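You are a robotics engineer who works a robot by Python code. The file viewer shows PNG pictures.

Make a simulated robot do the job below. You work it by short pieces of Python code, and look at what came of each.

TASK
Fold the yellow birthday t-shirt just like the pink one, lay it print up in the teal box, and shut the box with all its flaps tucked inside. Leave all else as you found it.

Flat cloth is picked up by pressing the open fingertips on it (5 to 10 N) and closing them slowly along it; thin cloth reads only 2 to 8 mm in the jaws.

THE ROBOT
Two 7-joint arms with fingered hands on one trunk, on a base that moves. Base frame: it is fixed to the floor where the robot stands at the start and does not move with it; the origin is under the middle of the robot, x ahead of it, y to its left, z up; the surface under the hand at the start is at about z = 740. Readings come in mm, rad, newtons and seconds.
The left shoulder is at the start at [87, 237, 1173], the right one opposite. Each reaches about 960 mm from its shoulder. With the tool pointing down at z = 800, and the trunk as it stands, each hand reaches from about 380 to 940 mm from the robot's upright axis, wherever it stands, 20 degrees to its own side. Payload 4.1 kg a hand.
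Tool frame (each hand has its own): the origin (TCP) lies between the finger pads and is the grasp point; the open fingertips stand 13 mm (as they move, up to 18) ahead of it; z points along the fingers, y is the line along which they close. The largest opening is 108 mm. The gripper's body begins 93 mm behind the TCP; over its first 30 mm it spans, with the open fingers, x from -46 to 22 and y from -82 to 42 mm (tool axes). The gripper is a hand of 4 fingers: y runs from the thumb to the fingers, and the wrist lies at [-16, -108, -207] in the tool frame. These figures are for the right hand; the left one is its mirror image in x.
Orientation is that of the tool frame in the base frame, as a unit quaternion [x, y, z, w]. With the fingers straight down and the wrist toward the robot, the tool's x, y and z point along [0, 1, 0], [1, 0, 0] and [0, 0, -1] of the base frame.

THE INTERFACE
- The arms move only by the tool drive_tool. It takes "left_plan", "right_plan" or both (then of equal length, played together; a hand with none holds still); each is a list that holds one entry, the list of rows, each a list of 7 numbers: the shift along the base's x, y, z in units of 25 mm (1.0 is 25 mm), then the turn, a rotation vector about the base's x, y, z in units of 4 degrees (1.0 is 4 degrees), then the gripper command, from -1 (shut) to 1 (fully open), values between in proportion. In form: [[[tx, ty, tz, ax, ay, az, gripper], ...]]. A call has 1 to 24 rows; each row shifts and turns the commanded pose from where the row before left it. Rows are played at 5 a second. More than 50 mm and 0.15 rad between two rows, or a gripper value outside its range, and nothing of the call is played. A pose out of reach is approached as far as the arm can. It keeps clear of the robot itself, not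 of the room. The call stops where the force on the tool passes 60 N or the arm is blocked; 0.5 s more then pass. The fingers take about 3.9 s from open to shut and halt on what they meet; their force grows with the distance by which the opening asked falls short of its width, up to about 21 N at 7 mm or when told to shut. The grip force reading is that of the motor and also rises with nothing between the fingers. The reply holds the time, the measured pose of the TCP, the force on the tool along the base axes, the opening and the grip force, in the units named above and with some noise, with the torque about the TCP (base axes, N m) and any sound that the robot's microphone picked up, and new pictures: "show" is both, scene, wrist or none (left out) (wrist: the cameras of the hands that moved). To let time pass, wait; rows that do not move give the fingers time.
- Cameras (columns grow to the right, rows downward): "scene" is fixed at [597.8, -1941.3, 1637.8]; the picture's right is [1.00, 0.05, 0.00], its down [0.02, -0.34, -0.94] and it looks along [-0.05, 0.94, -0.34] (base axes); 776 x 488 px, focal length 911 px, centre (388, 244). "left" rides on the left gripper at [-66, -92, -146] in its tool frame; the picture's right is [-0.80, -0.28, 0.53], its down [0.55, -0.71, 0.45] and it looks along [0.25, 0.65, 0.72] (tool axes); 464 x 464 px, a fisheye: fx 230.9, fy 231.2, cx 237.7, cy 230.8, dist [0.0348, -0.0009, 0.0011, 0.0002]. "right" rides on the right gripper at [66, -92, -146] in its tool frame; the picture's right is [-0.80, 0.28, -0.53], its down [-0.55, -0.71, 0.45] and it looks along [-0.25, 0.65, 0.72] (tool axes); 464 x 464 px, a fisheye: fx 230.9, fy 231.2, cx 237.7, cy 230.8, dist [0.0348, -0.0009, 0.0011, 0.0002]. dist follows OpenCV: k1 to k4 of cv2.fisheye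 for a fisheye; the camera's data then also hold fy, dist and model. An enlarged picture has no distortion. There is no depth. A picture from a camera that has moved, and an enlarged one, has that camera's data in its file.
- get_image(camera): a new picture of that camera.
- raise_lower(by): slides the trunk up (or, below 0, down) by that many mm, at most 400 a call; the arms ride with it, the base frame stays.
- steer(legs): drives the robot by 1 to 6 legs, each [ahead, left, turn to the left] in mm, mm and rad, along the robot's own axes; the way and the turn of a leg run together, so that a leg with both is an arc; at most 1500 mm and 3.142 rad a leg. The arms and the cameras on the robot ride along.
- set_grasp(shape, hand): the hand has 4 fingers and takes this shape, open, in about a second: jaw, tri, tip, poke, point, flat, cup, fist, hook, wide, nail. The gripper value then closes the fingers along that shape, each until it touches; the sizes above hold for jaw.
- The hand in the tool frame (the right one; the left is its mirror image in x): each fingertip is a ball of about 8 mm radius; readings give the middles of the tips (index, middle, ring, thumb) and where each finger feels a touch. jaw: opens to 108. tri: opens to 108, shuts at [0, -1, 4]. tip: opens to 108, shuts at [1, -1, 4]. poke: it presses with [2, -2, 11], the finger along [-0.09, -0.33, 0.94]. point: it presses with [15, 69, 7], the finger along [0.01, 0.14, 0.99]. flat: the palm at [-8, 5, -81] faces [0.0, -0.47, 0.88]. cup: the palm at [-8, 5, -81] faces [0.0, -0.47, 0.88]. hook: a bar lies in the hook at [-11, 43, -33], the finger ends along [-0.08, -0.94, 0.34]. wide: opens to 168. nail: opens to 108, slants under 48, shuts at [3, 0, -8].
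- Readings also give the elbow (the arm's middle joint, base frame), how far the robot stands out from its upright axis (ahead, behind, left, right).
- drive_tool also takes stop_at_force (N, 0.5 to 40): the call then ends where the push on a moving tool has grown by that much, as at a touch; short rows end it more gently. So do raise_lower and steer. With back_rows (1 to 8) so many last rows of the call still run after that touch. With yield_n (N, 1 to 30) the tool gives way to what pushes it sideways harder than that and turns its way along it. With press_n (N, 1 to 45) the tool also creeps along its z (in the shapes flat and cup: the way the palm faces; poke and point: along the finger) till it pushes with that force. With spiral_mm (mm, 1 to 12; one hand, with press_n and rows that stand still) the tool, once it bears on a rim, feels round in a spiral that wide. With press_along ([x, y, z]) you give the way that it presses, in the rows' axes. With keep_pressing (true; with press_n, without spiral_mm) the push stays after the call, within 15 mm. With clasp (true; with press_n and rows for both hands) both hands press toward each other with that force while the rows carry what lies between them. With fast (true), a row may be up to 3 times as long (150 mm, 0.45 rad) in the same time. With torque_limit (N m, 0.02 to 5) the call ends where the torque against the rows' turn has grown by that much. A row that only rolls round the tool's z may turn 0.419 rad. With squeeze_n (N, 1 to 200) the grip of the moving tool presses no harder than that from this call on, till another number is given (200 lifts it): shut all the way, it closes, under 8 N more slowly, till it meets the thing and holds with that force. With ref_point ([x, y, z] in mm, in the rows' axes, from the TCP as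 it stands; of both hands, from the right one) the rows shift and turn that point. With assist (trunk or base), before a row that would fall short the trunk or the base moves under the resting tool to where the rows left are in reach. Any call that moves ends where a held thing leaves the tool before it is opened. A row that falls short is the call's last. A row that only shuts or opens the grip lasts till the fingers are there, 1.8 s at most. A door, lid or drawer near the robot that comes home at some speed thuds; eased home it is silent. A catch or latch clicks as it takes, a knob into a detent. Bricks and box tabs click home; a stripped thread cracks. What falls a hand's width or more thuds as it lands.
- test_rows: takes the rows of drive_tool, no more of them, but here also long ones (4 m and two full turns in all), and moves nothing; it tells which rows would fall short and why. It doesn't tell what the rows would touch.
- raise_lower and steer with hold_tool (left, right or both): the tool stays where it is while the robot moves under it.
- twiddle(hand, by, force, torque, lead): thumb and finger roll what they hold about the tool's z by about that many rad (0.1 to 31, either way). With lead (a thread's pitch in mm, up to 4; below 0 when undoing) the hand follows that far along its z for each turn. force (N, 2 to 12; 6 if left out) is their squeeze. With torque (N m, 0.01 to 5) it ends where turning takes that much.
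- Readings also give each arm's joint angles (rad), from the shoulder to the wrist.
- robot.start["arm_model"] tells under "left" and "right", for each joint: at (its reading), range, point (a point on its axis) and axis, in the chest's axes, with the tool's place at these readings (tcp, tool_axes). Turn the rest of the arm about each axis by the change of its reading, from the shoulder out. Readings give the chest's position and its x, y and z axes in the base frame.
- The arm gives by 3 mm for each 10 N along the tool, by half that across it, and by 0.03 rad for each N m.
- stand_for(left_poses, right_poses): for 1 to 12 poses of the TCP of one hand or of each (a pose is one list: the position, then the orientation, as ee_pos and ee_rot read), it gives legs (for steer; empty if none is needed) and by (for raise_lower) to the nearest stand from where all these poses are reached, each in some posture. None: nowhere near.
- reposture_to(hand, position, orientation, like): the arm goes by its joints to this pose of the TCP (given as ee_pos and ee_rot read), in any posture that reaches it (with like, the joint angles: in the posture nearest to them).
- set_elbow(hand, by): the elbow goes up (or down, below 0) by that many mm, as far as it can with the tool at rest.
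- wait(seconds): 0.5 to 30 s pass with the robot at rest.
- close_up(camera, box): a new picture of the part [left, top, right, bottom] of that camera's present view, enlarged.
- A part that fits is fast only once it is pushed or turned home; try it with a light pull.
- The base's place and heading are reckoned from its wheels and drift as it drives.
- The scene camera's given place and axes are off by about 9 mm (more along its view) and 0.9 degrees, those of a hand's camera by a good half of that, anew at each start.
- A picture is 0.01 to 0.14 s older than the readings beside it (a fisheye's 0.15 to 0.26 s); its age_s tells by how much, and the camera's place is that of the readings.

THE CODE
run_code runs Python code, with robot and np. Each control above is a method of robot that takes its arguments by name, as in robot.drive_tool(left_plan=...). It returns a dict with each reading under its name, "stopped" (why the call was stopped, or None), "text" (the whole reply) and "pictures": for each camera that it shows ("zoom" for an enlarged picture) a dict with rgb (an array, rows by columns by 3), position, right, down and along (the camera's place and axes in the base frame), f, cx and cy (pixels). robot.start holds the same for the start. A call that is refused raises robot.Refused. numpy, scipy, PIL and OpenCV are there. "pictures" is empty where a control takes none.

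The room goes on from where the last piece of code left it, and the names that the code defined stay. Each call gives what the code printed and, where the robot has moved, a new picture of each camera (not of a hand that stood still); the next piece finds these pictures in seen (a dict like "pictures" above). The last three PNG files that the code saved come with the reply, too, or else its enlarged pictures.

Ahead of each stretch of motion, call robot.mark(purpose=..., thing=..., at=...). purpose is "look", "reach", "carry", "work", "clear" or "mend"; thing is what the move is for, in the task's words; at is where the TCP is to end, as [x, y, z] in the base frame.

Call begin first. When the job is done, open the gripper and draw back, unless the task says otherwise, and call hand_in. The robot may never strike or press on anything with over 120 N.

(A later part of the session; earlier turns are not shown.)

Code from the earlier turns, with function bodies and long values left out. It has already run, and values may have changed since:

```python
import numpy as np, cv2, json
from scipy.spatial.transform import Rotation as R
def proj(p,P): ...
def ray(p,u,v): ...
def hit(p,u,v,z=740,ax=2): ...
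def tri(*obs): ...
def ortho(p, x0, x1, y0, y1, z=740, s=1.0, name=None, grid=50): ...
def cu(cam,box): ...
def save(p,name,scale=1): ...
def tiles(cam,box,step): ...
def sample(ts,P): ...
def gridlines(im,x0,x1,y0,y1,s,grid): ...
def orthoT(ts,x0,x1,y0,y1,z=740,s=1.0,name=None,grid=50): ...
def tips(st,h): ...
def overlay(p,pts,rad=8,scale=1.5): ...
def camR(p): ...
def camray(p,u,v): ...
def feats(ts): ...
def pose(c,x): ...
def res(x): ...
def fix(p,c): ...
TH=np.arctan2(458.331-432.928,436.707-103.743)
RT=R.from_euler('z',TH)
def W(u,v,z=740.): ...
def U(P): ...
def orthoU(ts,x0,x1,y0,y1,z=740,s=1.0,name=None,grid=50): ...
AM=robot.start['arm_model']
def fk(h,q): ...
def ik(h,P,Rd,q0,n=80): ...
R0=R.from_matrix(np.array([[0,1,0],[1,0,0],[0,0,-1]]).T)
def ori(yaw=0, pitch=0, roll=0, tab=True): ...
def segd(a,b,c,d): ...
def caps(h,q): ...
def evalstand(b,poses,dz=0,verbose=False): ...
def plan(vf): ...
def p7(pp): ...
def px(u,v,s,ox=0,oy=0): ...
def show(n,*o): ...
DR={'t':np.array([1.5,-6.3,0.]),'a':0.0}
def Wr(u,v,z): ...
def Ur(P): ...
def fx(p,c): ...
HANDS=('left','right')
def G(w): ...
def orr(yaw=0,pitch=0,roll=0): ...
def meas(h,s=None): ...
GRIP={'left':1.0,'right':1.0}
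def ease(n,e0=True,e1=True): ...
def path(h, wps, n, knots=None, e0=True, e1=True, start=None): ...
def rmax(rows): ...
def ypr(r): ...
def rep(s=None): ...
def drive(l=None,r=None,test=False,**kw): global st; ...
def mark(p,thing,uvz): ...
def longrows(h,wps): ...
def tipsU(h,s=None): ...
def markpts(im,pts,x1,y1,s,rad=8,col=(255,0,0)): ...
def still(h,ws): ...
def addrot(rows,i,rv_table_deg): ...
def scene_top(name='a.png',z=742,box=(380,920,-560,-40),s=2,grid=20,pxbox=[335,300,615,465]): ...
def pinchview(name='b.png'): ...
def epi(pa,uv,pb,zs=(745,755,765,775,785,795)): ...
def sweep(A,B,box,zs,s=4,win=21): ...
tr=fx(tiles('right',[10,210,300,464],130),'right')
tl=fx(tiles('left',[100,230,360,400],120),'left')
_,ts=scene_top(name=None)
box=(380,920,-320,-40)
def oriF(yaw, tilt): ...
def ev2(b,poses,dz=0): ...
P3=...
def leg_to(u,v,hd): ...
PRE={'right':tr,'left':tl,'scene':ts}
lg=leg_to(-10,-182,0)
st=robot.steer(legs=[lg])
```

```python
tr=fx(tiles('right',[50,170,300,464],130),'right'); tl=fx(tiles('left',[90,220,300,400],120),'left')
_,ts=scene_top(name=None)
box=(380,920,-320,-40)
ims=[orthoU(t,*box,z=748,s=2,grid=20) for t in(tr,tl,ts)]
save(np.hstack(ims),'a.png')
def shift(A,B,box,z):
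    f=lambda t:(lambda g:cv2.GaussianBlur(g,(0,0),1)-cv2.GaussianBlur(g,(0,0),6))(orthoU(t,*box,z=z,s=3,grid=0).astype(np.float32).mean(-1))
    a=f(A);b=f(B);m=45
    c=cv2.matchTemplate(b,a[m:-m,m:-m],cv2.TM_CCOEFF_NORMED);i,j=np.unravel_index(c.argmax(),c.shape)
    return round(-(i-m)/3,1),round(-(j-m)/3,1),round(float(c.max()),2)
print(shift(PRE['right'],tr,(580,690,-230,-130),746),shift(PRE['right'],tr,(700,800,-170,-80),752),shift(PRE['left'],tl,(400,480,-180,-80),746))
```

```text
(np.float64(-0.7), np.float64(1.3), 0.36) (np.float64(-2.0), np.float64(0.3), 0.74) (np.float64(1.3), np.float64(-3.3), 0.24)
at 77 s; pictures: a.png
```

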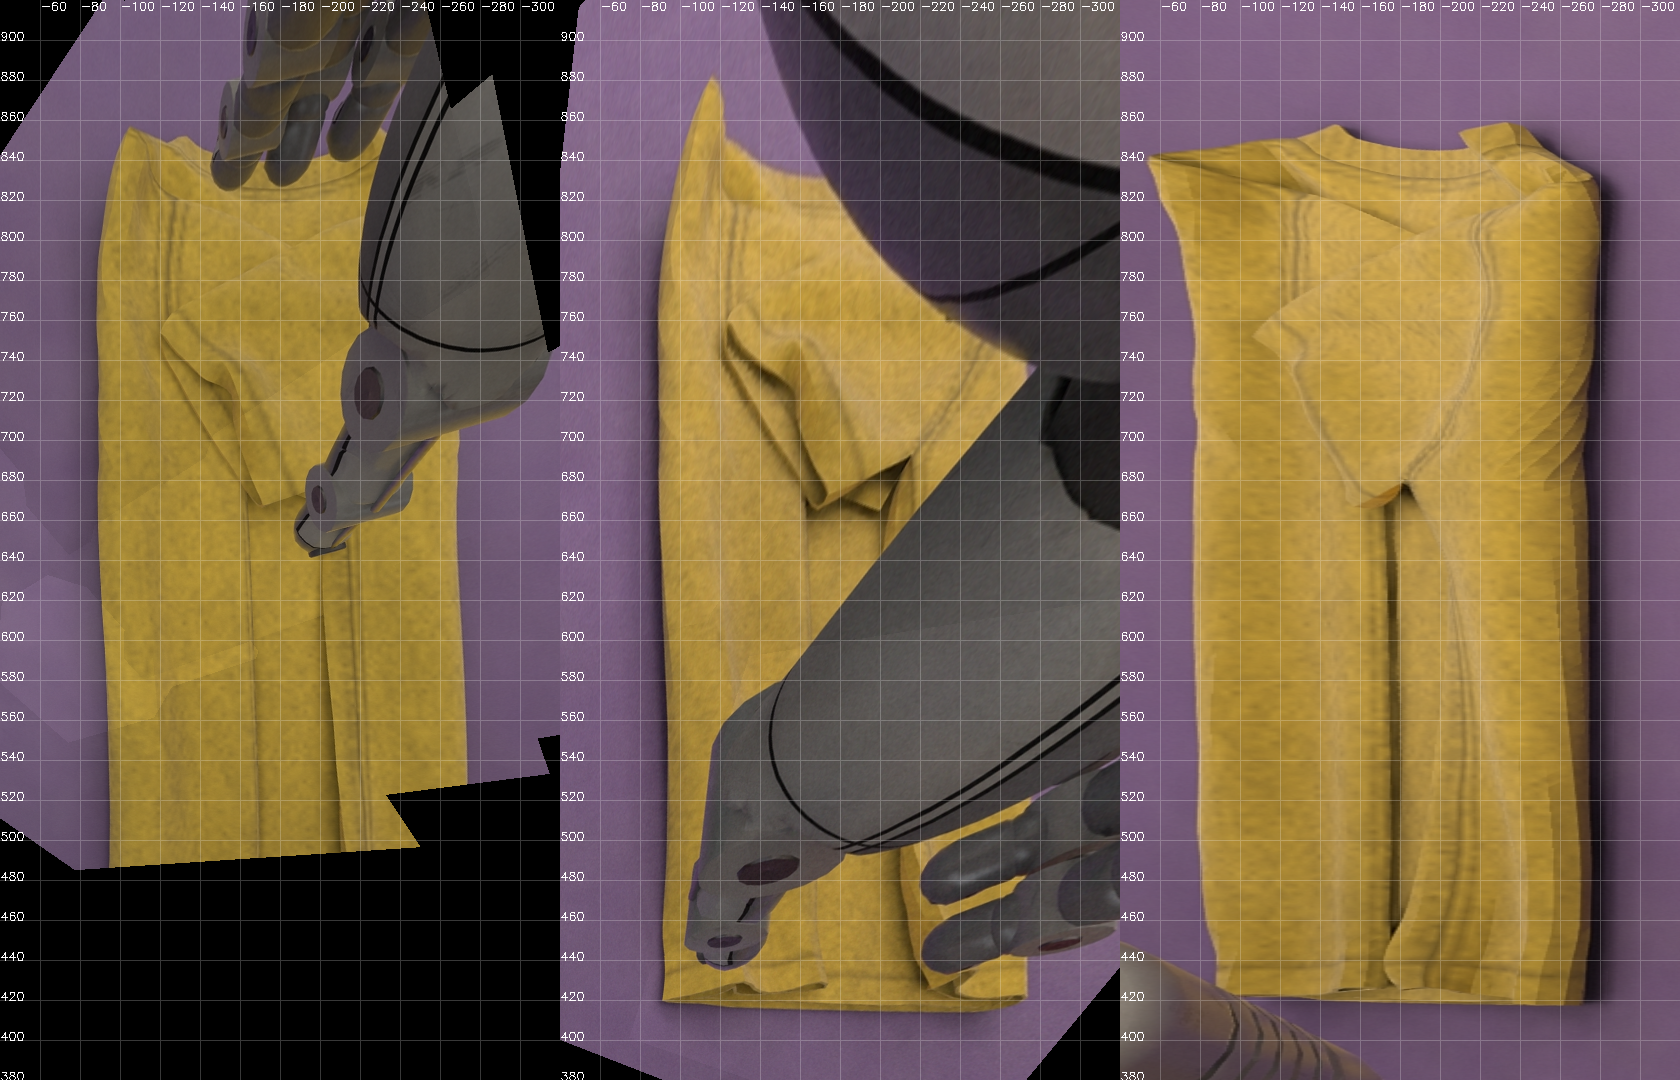

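```python
DR['t']=DR['t']+[-1.0,0,0]
l=path('left',[((600,-90,850),(-50,5,0),40),((780,-110,815),(-24,2,0),42),((805,-116,781),(-22,2,0),42)],18,knots=[0.42,0.83,1])
r=path('right',[((750,-235,830),(16,0,0),75),((792,-248,808),(21,2,0),46),((802,-247,781),(22,2,0),42)],18,knots=[0.42,0.83,1])
t=drive(l,r,test=True)
if 'every row is in reach' in t['text']:
    mark('reach','yellow birthday t-shirt',(802,-247,757))
    drive(l,r)
    a=markpts(orthoU(fx(seen['right'],'right'),720,900,-300,-60,z=750,s=3,grid=20),np.vstack([tipsU('right'),tipsU('left')]),900,-60,3)
    b=markpts(orthoU(fx(seen['left'],'left'),720,900,-300,-60,z=750,s=3,grid=20),np.vstack([tipsU('right'),tipsU('left')]),900,-60,3)
    save(np.hstack([a,b]),'a.png')
```

```text
[(np.float64(31.8), np.float64(0.091)), (np.float64(19.2), np.float64(0.029))]
every row is in reach
left fingertips at the last pose, as now bent (base frame): [[834.0, -77.0, 777.0], [841.0, -59.0, 777.0], [846.0, -42.0, 781.0], [785.0, -49.0, 777.0]]
right fingertips at the last pose, as now bent (base frame): [[870.0, -155.0, 780.0], [878.0, -171.0, 780.0], [886.0, -188.0, 784.0], [767.0, -224.0, 778.0]]
t 81.0 stopped: None
left [ 803.9 -115.3  781.1] ypr [-22.2   1.9  -0.1] F [ 0.9 -0.9  0. ] w 38.9 gf 0.1 q [1.134, 0.517, -1.304, 1.222, 0.815, -0.782, 0.791] elb [ 433.  152. 1046.]
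   tips [[-9.1, 27.4, 4.8], [9.7, 28.8, 4.9], [27.5, 27.8, 0.1], [2.6, -28.9, 2.5]]
right [ 800.8 -245.8  781.5] ypr [21.9  2.  -0.1] F [0.6 0.1 2.2] w 43.2 gf 0.0 q [0.916, 0.33, -0.777, 1.187, 0.572, -1.026, 0.454] elb [ 397. -469.  964.]
   tips [[7.6, 28.5, 4.1], [-10.2, 29.0, 4.0], [-27.3, 30.6, 0.3], [-2.6, -29.4, 2.5]]
   left joints allow a turn about the tool's z of [0.349, -0.873]
   right joints allow a turn about the tool's z of [0.698, -0.873]
at 81 s; pictures: scene, right, left, a.png
```

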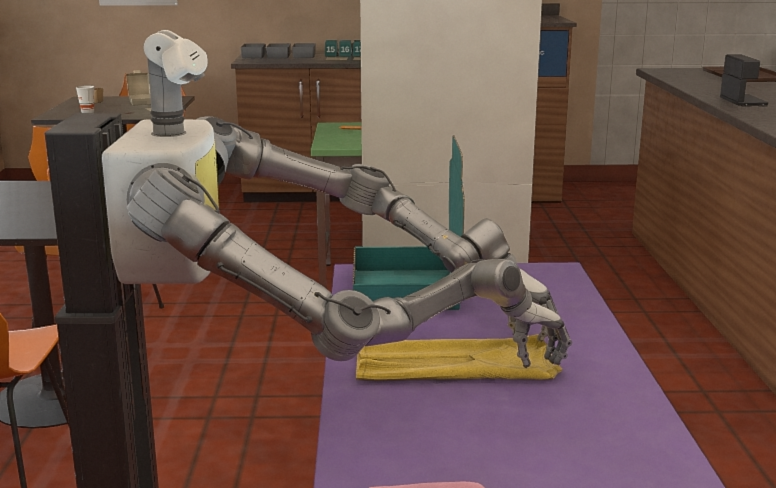

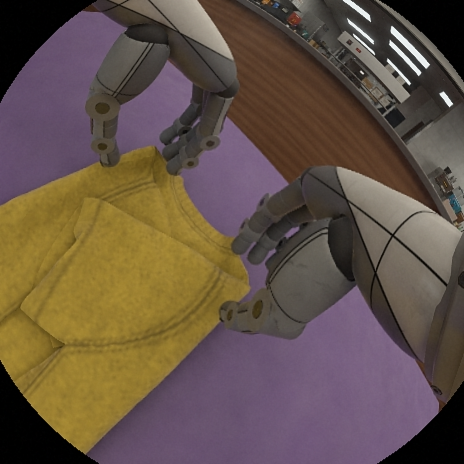

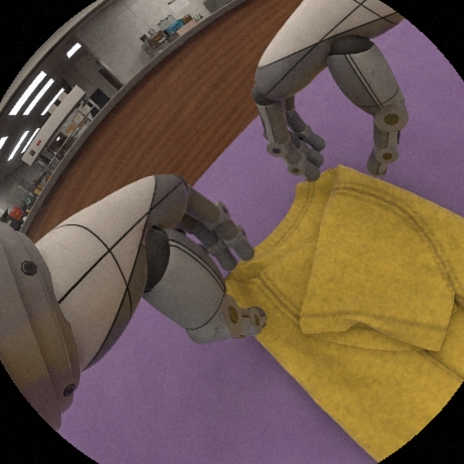

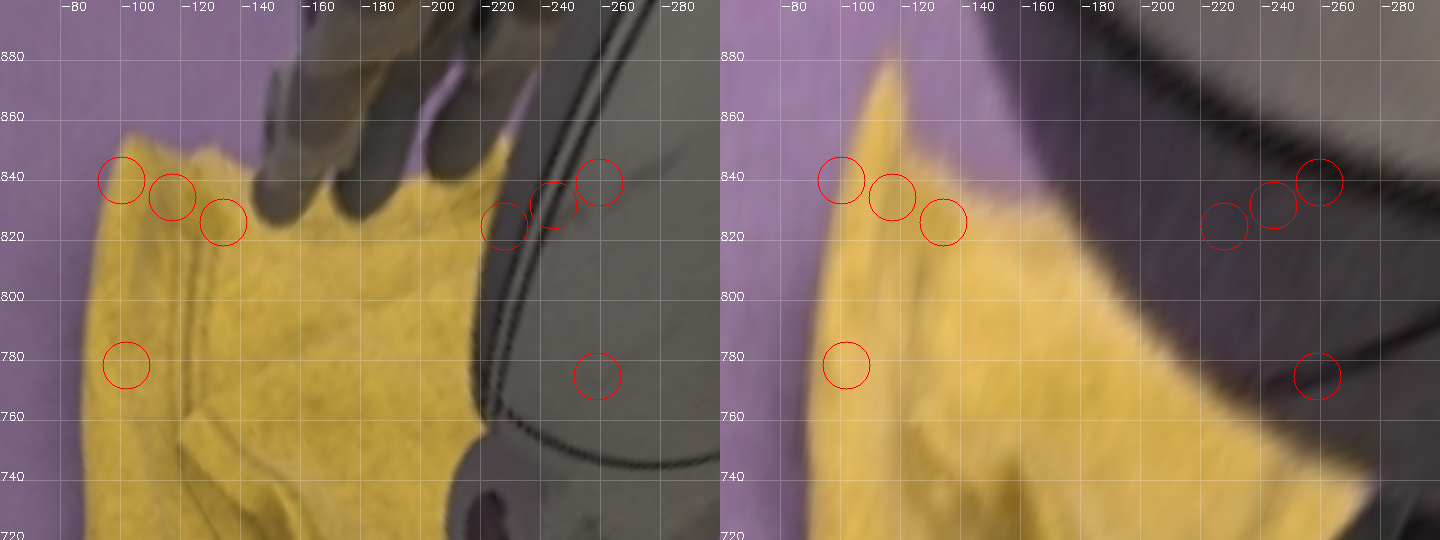

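```python
tr=fx(tiles('right',[60,130,270,350],130),'right'); tl=fx(tiles('left',[200,150,420,360],130),'left')
T=np.vstack([tipsU('right'),tipsU('left')])
save(np.hstack([markpts(orthoU(t,720,900,-300,-60,z=749,s=3,grid=20),T,900,-60,3) for t in(tr,tl)]),'a.png')
```

```text
at 81 s; pictures: a.png
```

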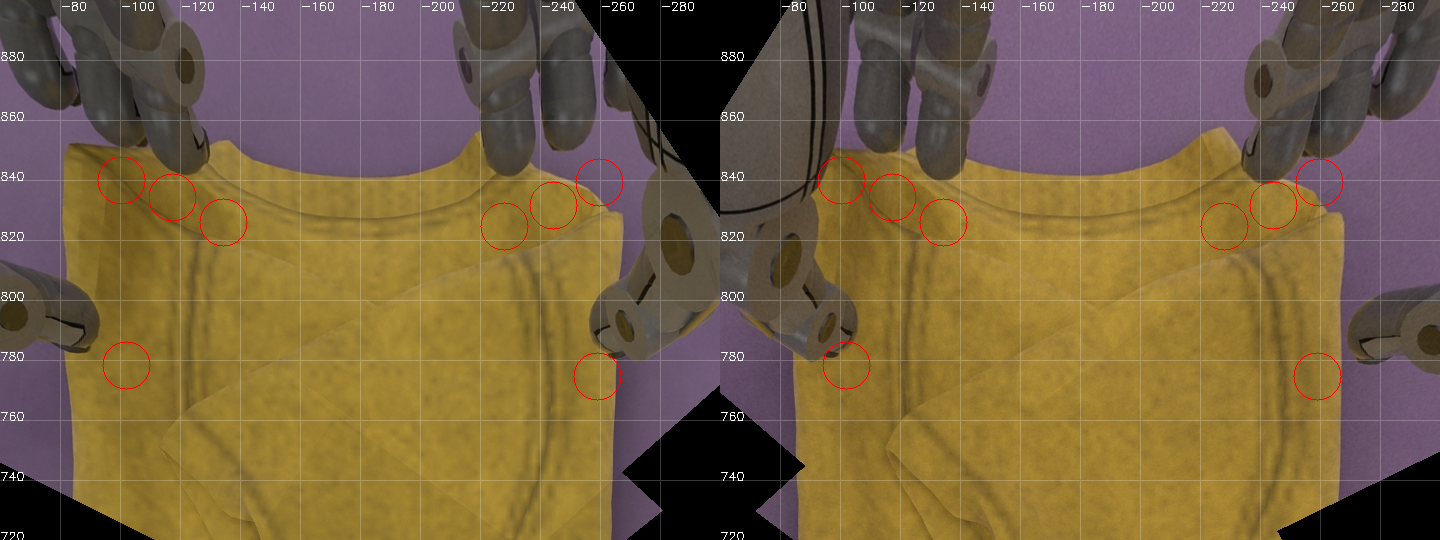

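```python
l=path('left',[((804,-111.5,757),(-22,0.5,0),None)],4)
r=path('right',[((800,-241,757),(22,0.5,0),None)],4)
drive(l,r)
ws=[None]*5+list(np.linspace(37,0,10))+[0,0]
mark('work','yellow birthday t-shirt',(800,-241,753))
drive(still('left',ws),still('right',ws),press_n=9)
g=cu('right',[80,130,300,350]);g2=cu('left',[190,140,410,360]);save(np.hstack([g['rgb'],g2['rgb']]),'b.png',1.7)
save(cu('scene',[480,320,600,395]),'c.png',1.6)
```

```text
t 82.2 stopped: None
left [ 803.7 -111.1  757.2] ypr [-21.8   0.6  -0.2] F [-1.5  0.   1.8] w 38.9 gf 0.1 q [1.119, 0.485, -1.311, 1.159, 0.829, -0.761, 0.764] elb [ 431.  143. 1036.]
   tips [[-9.1, 27.4, 4.8], [9.7, 28.8, 4.9], [27.5, 27.8, 0.1], [2.6, -28.9, 2.5]]
right [ 800.2 -240.9  757.9] ypr [22.3  1.   0.3] F [1.4 0.7 3.3] w 43.2 gf 0.1 q [0.915, 0.3, -0.789, 1.117, 0.585, -0.984, 0.429] elb [ 396. -458.  960.]
   tips [[7.6, 28.5, 4.1], [-10.2, 29.0, 4.0], [-27.3, 30.6, 0.3], [-2.6, -29.4, 2.5]]
   left joints allow a turn about the tool's z of [0.349, -0.698]
   right joints allow a turn about the tool's z of [0.698, -0.698]
t 87.9 stopped: None
left [ 805.2 -111.8  752.7] ypr [-21.8   1.1   0. ] F [1.3 1.3 9.2] w 12.2 gf 21.3 q [1.112, 0.471, -1.309, 1.133, 0.82, -0.744, 0.757] elb [ 431.  138. 1032.]
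   tips [[-7.5, 12.5, 2.7], [9.0, 12.8, 2.6], [28.0, 10.4, 0.8], [-1.8, -5.3, -0.1]]
right [ 800.4 -240.   753.6] ypr [22.3  1.1  0.2] F [1.8 1.  9. ] w 10.1 gf 20.7 q [0.915, 0.291, -0.792, 1.094, 0.585, -0.967, 0.422] elb [ 397. -455.  959.]
   tips [[7.6, 11.1, 4.0], [-10.5, 11.9, 4.2], [-27.7, 7.3, 0.6], [1.9, -4.9, 0.0]]
   left_mean force [-0.36, 0.68, 7.73]
   right_mean force [1.36, 0.84, 8.04]
   left joints allow a turn about the tool's z of [0.349, -0.698]
   right joints allow a turn about the tool's z of [0.698, -0.698]
at 88 s; pictures: scene, right, left, b.png, c.png
```

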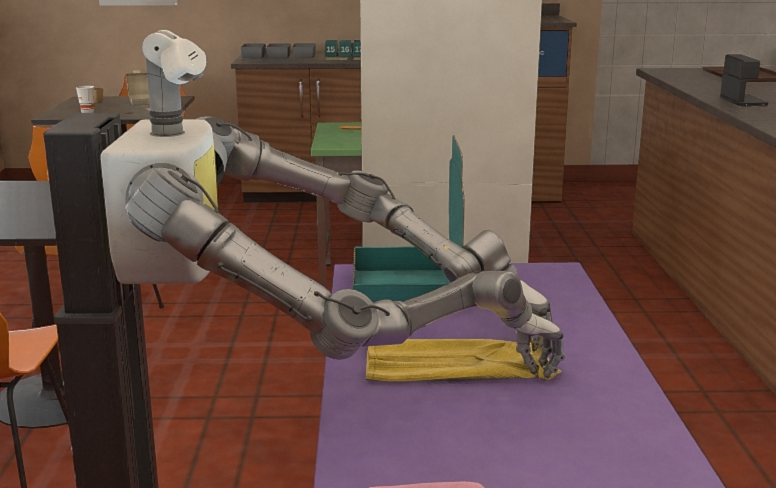

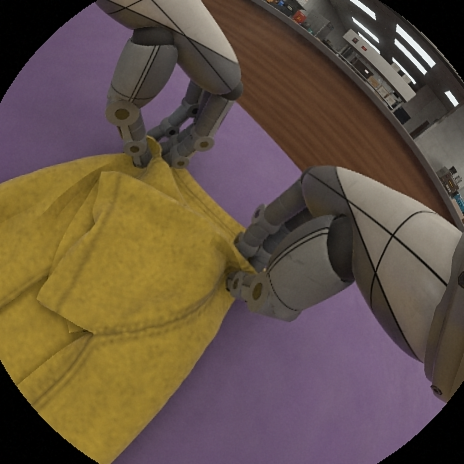

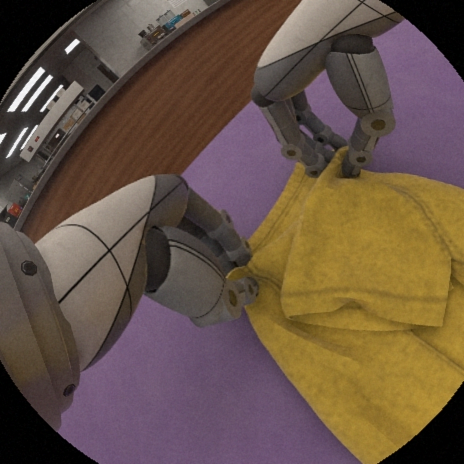

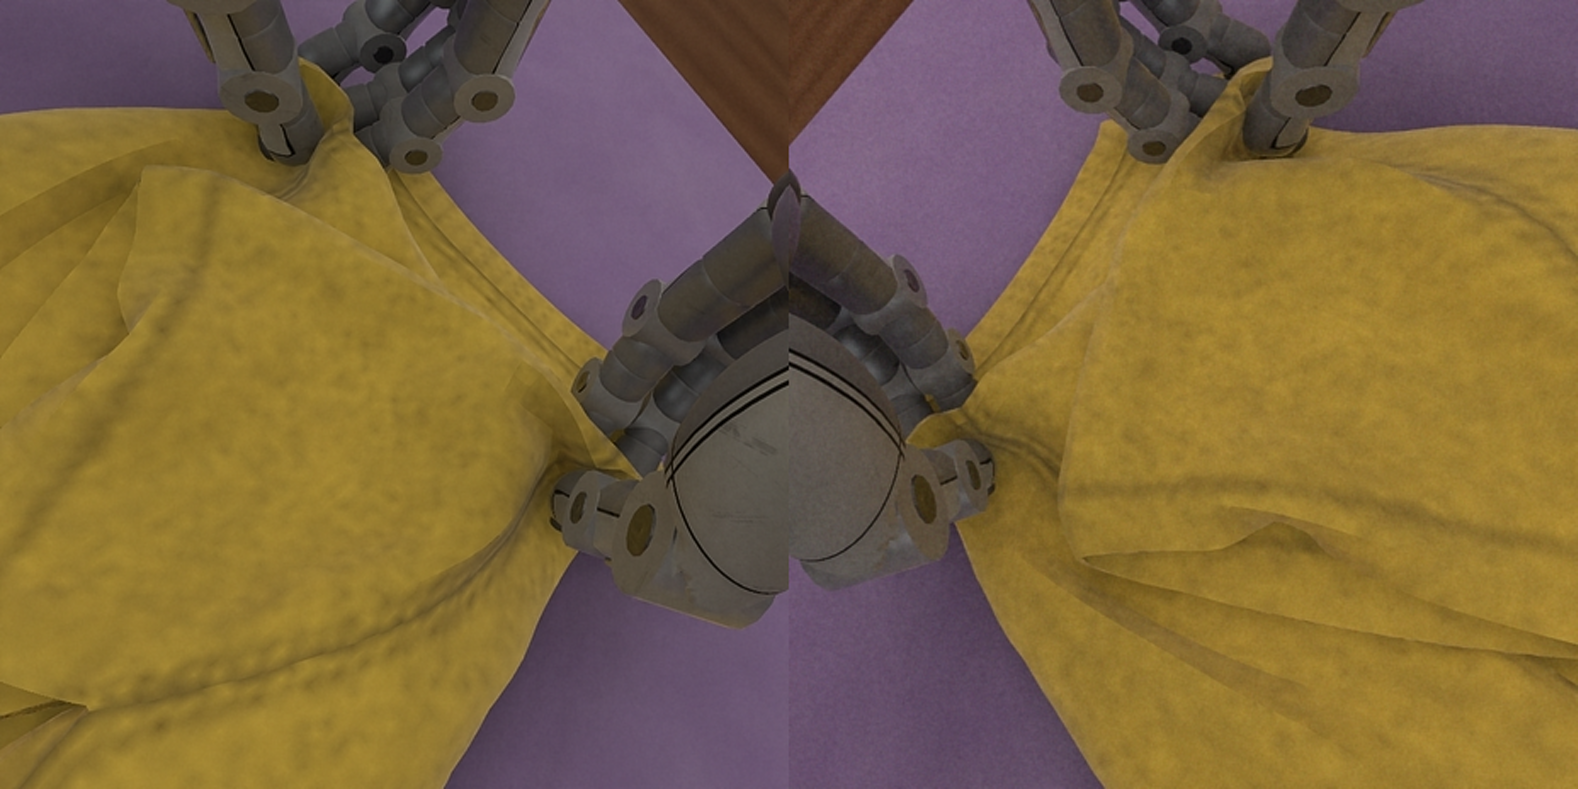

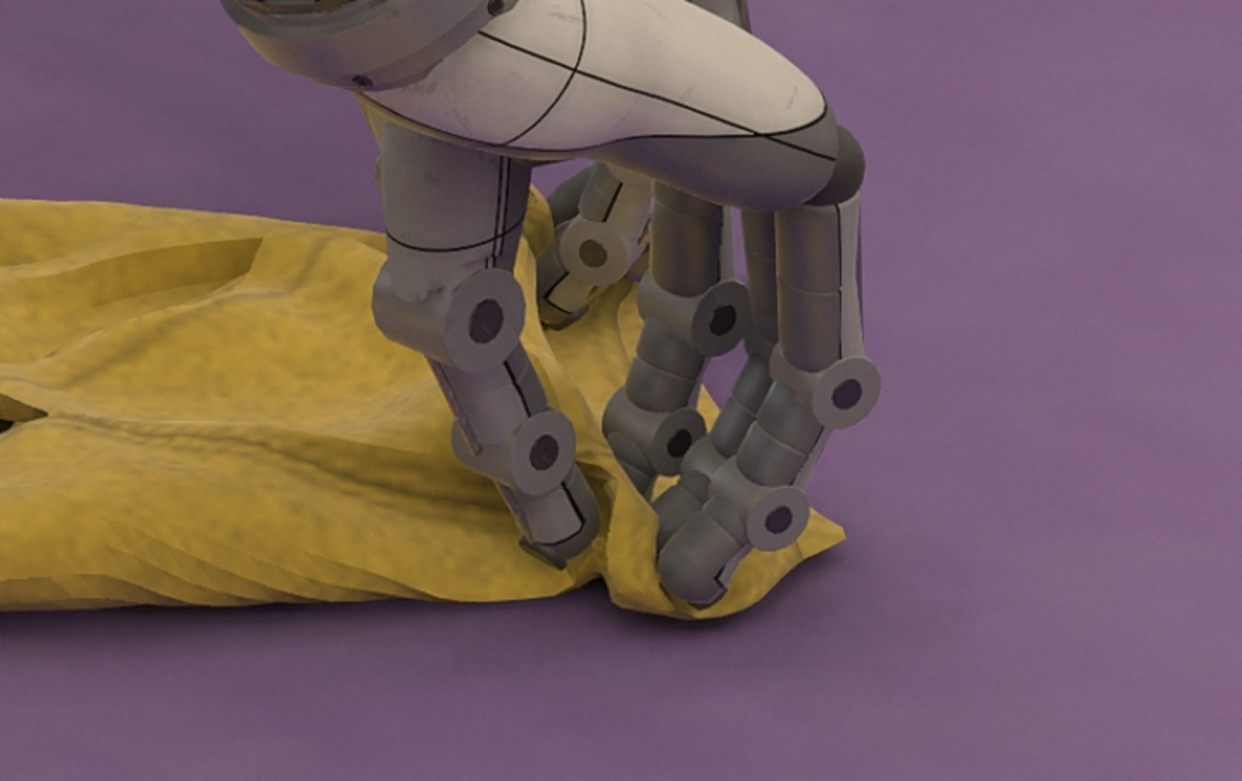

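```python
_,ts=scene_top(name=None)
tr=fx(tiles('right',[0,130,270,464],130),'right'); tl=fx(tiles('left',[200,150,464,464],130),'left')
box=(380,920,-320,-40)
save(np.hstack([orthoU(t,*box,z=746,s=2,grid=20) for t in(tr,tl,ts)]),'a.png')
```

```text
at 88 s; pictures: a.png
```

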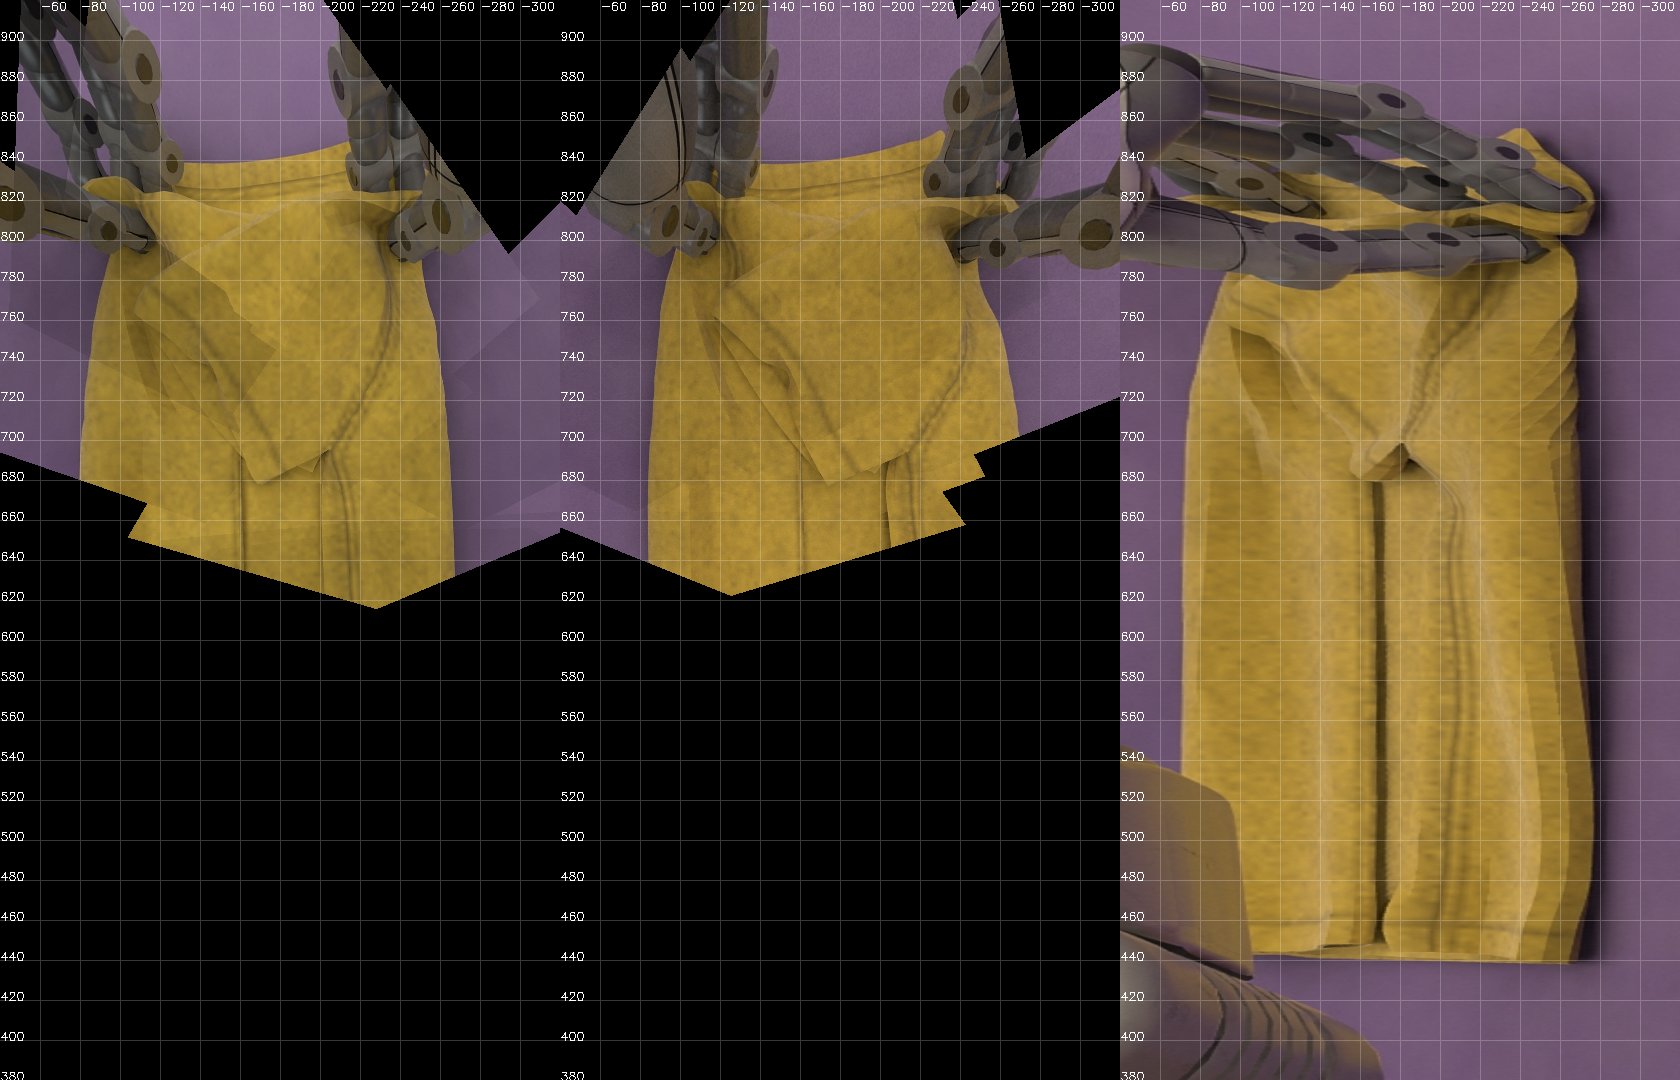

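```python
def arc(h,pts,n,yaw,**kw): return path(h,[(p,oriF(yaw,t),w) for p,t,w in pts],n,**kw)
A=[((793,0,800),0),((748,-1,855),8),((662,-3,884),20),((585,-4,866),30)]
l=arc('left',[((p[0]+3,-111.5+p[1],p[2]),t,None) for p,t in A],16,-22,e1=False)
r=arc('right',[((p[0]-1,-240+p[1],p[2]),t,None) for p,t in A],16,22,e1=False)
t=drive(l,r,test=True)
mark('work','yellow birthday t-shirt',(503,-245,790))
if 'every row is in reach' in t['text']: drive(l,r)
save(cu('scene',[340,280,560,418]),'c.png',1.7)
```

```text
[(np.float64(20.2), np.float64(0.044)), (np.float64(20.2), np.float64(0.044))]
every row is in reach
left fingertips at the last pose, as now bent (base frame): [[605.0, -88.0, 862.0], [609.0, -72.0, 865.0], [611.0, -53.0, 869.0], [590.0, -76.0, 858.0]]
right fingertips at the last pose, as now bent (base frame): [[609.0, -194.0, 862.0], [617.0, -210.0, 866.0], [619.0, -227.0, 870.0], [597.0, -206.0, 860.0]]
t 92.3 stopped: None
left [ 586.5 -115.   860.6] ypr [-24.6  26.9  12. ] F [ 0.6 -0.3 -2.1] w 9.6 gf 21.3 q [0.777, 0.763, -1.328, 2.171, -0.227, -1.293, 1.293] elb [335. 270. 975.]
   tips [[-9.2, 13.9, 3.2], [10.4, 12.4, 3.5], [28.2, 9.3, 0.1], [-1.9, -4.0, 0.8]]
right [ 583.2 -244.8  862.2] ypr [ 24.8  27.1 -12.1] F [-0.4  2.8 -0.4] w 4.9 gf 21.4 q [0.414, 0.483, -0.89, 2.164, -0.253, -1.25, 0.757] elb [ 242. -562.  853.]
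   tips [[7.4, 11.4, 5.3], [-9.8, 11.8, 4.5], [-26.8, 5.3, 1.3], [2.3, -5.0, 0.4]]
   left joints allow a turn about the tool's z of [1.92, -0.873]
   right joints allow a turn about the tool's z of [0.698, -5.411]
at 93 s; pictures: scene, right, left, c.png
```

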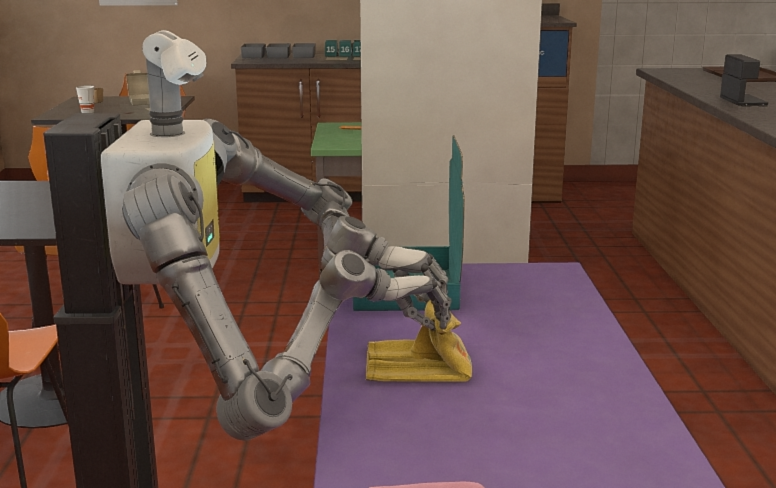

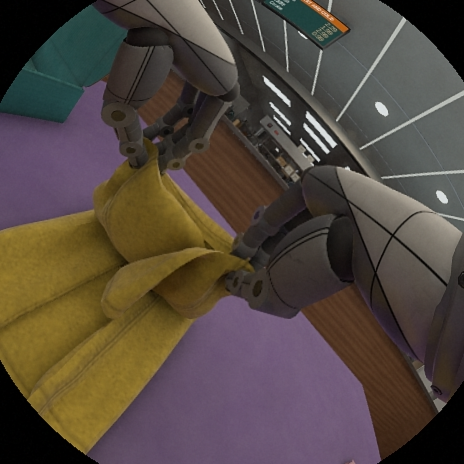

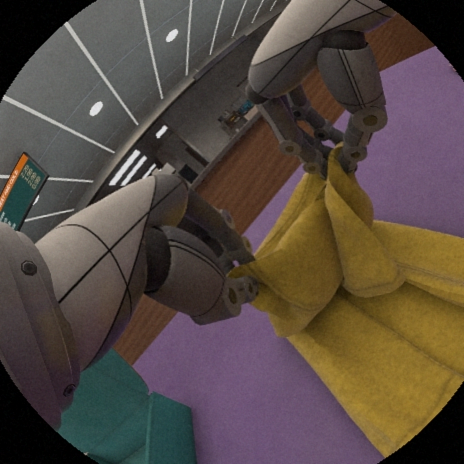

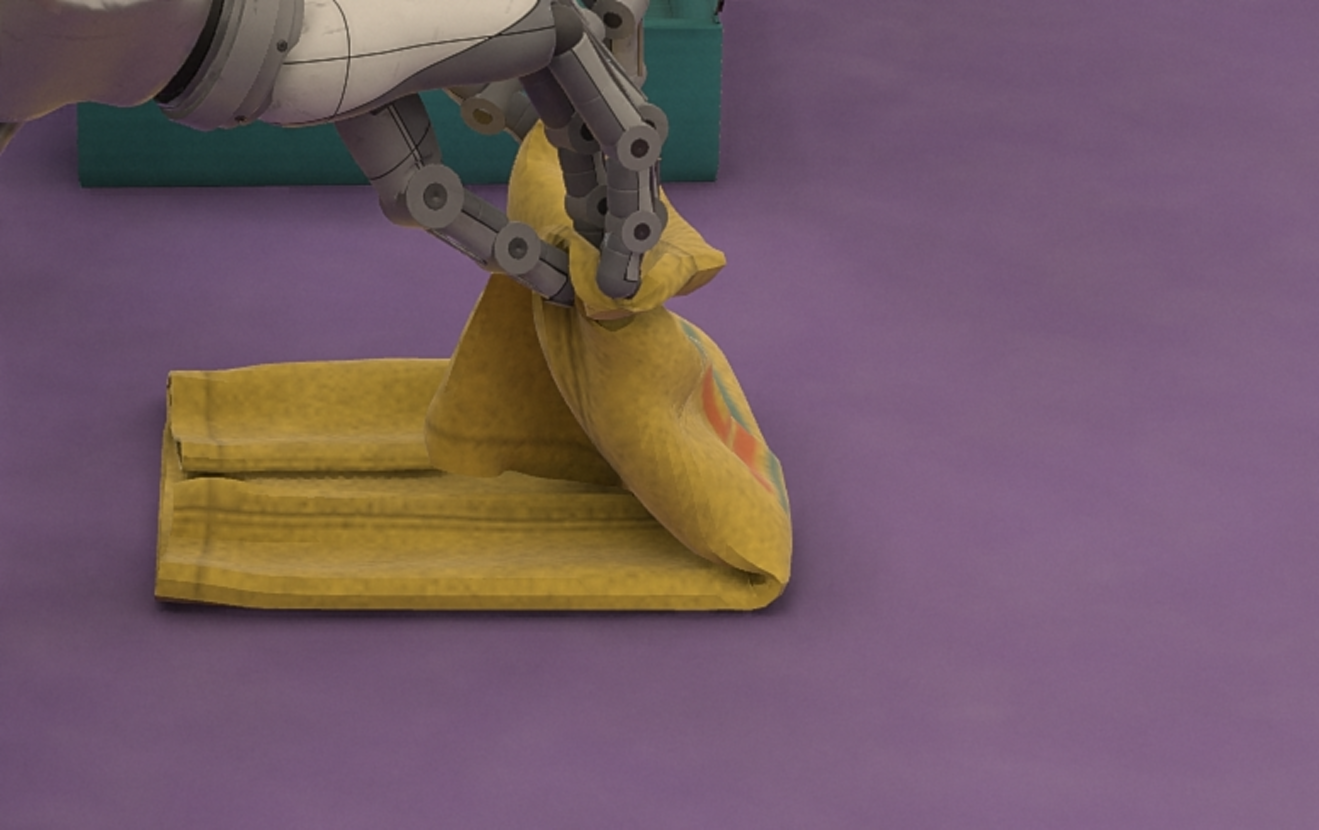

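```python
h1=cu('right',[70,150,260,340]);h2=cu('left',[235,150,425,340]);save(np.hstack([h1['rgb'],h2['rgb']]),'b.png',1.9)
h3=cu('scene',[395,300,485,390]);save(h3,'c.png',1.8)
```

```text
at 93 s; pictures: b.png, c.png
```

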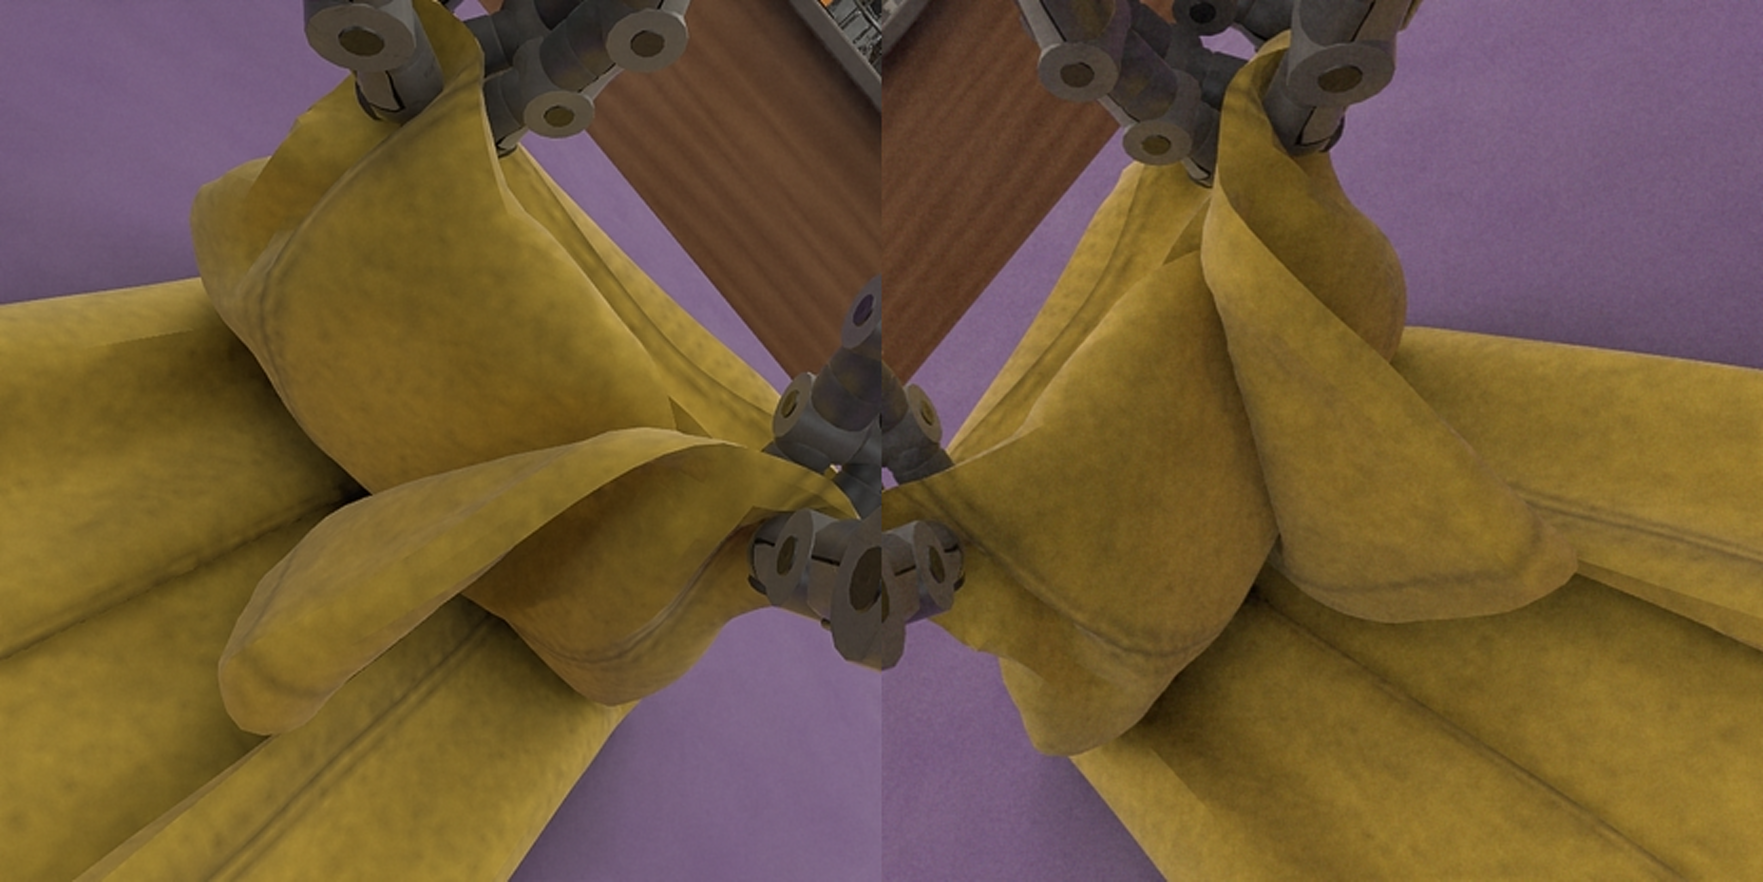

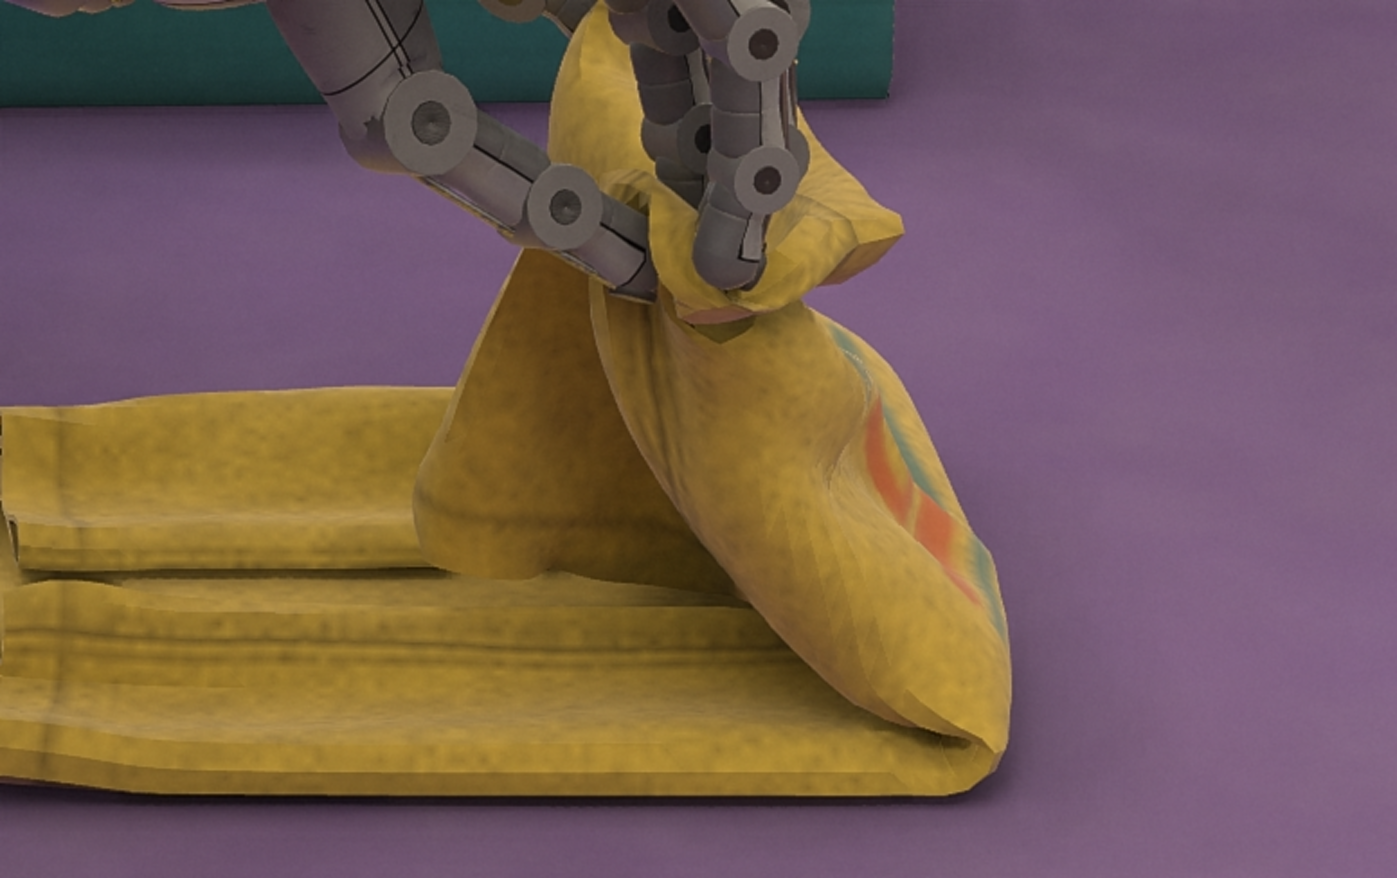

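```python
H1=fx(h1,'right');H2=fx(h2,'left');H3=fx(h3,'scene')
show('tip stitch',(H1,*px(235,665,1.9)),(H2,*px(1532,520,1.9,881.6)))
show('tip',(H1,*px(262,735,1.9)),(H2,*px(1575,570,1.9,881.6)))
show('tip/scene',(H1,*px(262,735,1.9)),(H3,*px(430,560,1.8)))
show('stitch/scene',(H2,*px(1535,520,1.9,881.6)),(H3,*px(417,495,1.8)))
show('left edge low',(H1,*px(325,515,1.9)),(H2,*px(1390,622,1.9,881.6)))
show('cuff bottom',(H2,*px(1390,622,1.9,881.6)),(H3,*px(520,578,1.8)))
show('fold right',(H1,*px(625,708,1.9)),(H3,*px(990,750,1.8)))
for uv in[(1000,770),(5,780)]: print(U(hit(H3,*px(*uv,1.8),z=745)))
```

```text
tip stitch [ 523.  -195.5  800.1] [2.7 2.7]
tip [ 544.1 -204.5  759.1] [1.2 1.2]
tip/scene [ 539.5 -205.3  766.5] [0.6 0.6]
stitch/scene [ 537.4 -203.2  781.9] [1.5 1.5]
left edge low [ 558.3 -173.3  783.1] [8.3 8.3]
cuff bottom [ 565.7 -176.1  751.4] [6.2 6.2]
fold right [ 655.  -266.1  746.4] [3.2 3.2]
[ 659.001 -267.506  745.   ]
[ 444.744 -266.471  745.   ]
at 93 s; pictures: none, as the robot has not moved
```

```python
Cf=np.array([655.,-180,748])
def Tfold(al,ph): 
    a=np.radians(al); return R.from_rotvec(-np.radians(ph)*np.array([np.sin(a),np.cos(a),0]))
cur={h:(Ur(meas(h)[0]),RT.inv()*meas(h)[1]) for h in HANDS}
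def swung(h,al,ph,ph0=122,k=0.6):
    D=Tfold(al,ph)*Tfold(0,ph0).inv(); D2=Tfold(al,ph)*Tfold(0,ph).inv()
    return tuple(Cf+D.apply(cur[h][0]-Cf)), RT*R.from_rotvec(D2.as_rotvec()*k)*cur[h][1]
for al in(10,18):
    print(al,[ (np.round(swung(h,al,122)[0]),np.round(ypr(swung(h,al,122)[1]))) for h in HANDS])
l=path('left',[swung('left',9,121)+(None,),swung('left',18,122)+(None,)],8)
r=path('right',[swung('right',9,121)+(None,),swung('right',18,122)+(None,)],8)
t=drive(l,r,test=True)
```

```text
10 [(array([610., -84., 849.]), array([-31.,  29.,   7.])), (array([ 572., -206.,  870.]), array([ 18.,  25., -17.]))]
18 [(array([635., -66., 838.]), array([-36.,  30.,   2.])), (array([ 574., -175.,  874.]), array([ 12.,  23., -21.]))]
[(np.float64(11.6), np.float64(0.052)), (np.float64(11.3), np.float64(0.052))]
every row is in reach
left fingertips at the last pose, as now bent (base frame): [[646.0, -38.0, 841.0], [656.0, -22.0, 842.0], [660.0, -4.0, 844.0], [636.0, -23.0, 835.0]]
right fingertips at the last pose, as now bent (base frame): [[598.0, -127.0, 871.0], [601.0, -144.0, 877.0], [595.0, -161.0, 884.0], [583.0, -136.0, 870.0]]
at 93 s; pictures: scene
```

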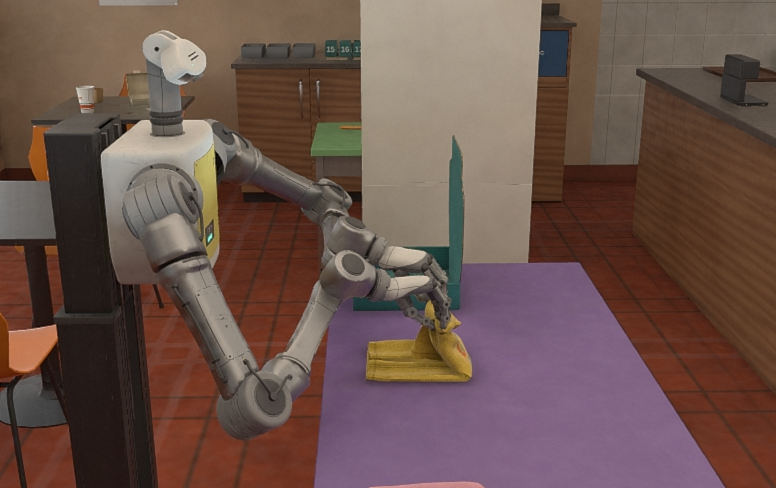

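```python
drive(l,r)
h1=cu('right',[40,140,270,370]);h2=cu('left',[225,140,455,370]);save(np.hstack([h1['rgb'],h2['rgb']]),'b.png',1.9)
h3=cu('scene',[355,290,505,390]);save(h3,'c.png',1.8)
```

```text
t 95.4 stopped: None
left [635.1 -65.8 838.1] ypr [-36.3  30.6   2.4] F [ 0.2  1.3 -1.9] w 9.6 gf 21.3 q [0.684, 0.969, -1.199, 1.944, -0.227, -0.518, 1.351] elb [ 289.  334. 1003.]
   tips [[-9.2, 13.9, 3.2], [10.4, 12.4, 3.5], [28.2, 9.3, 0.1], [-2.3, -4.5, -0.3]]
right [ 574.3 -174.2  874.1] ypr [ 12.4  23.  -21.3] F [-2.3  1.7  2.4] w 4.9 gf 20.9 q [0.564, 0.15, -1.019, 1.941, -0.508, -1.705, 0.773] elb [ 288. -428.  848.]
   tips [[7.4, 11.4, 5.3], [-9.5, 12.5, 4.1], [-26.8, 5.3, 1.3], [2.3, -5.0, 0.4]]
   left joints allow a turn about the tool's z of [4.189, -0.873]
   right joints allow a turn about the tool's z of [0.873, -4.363]
at 95 s; pictures: scene, right, left, b.png, c.png
```

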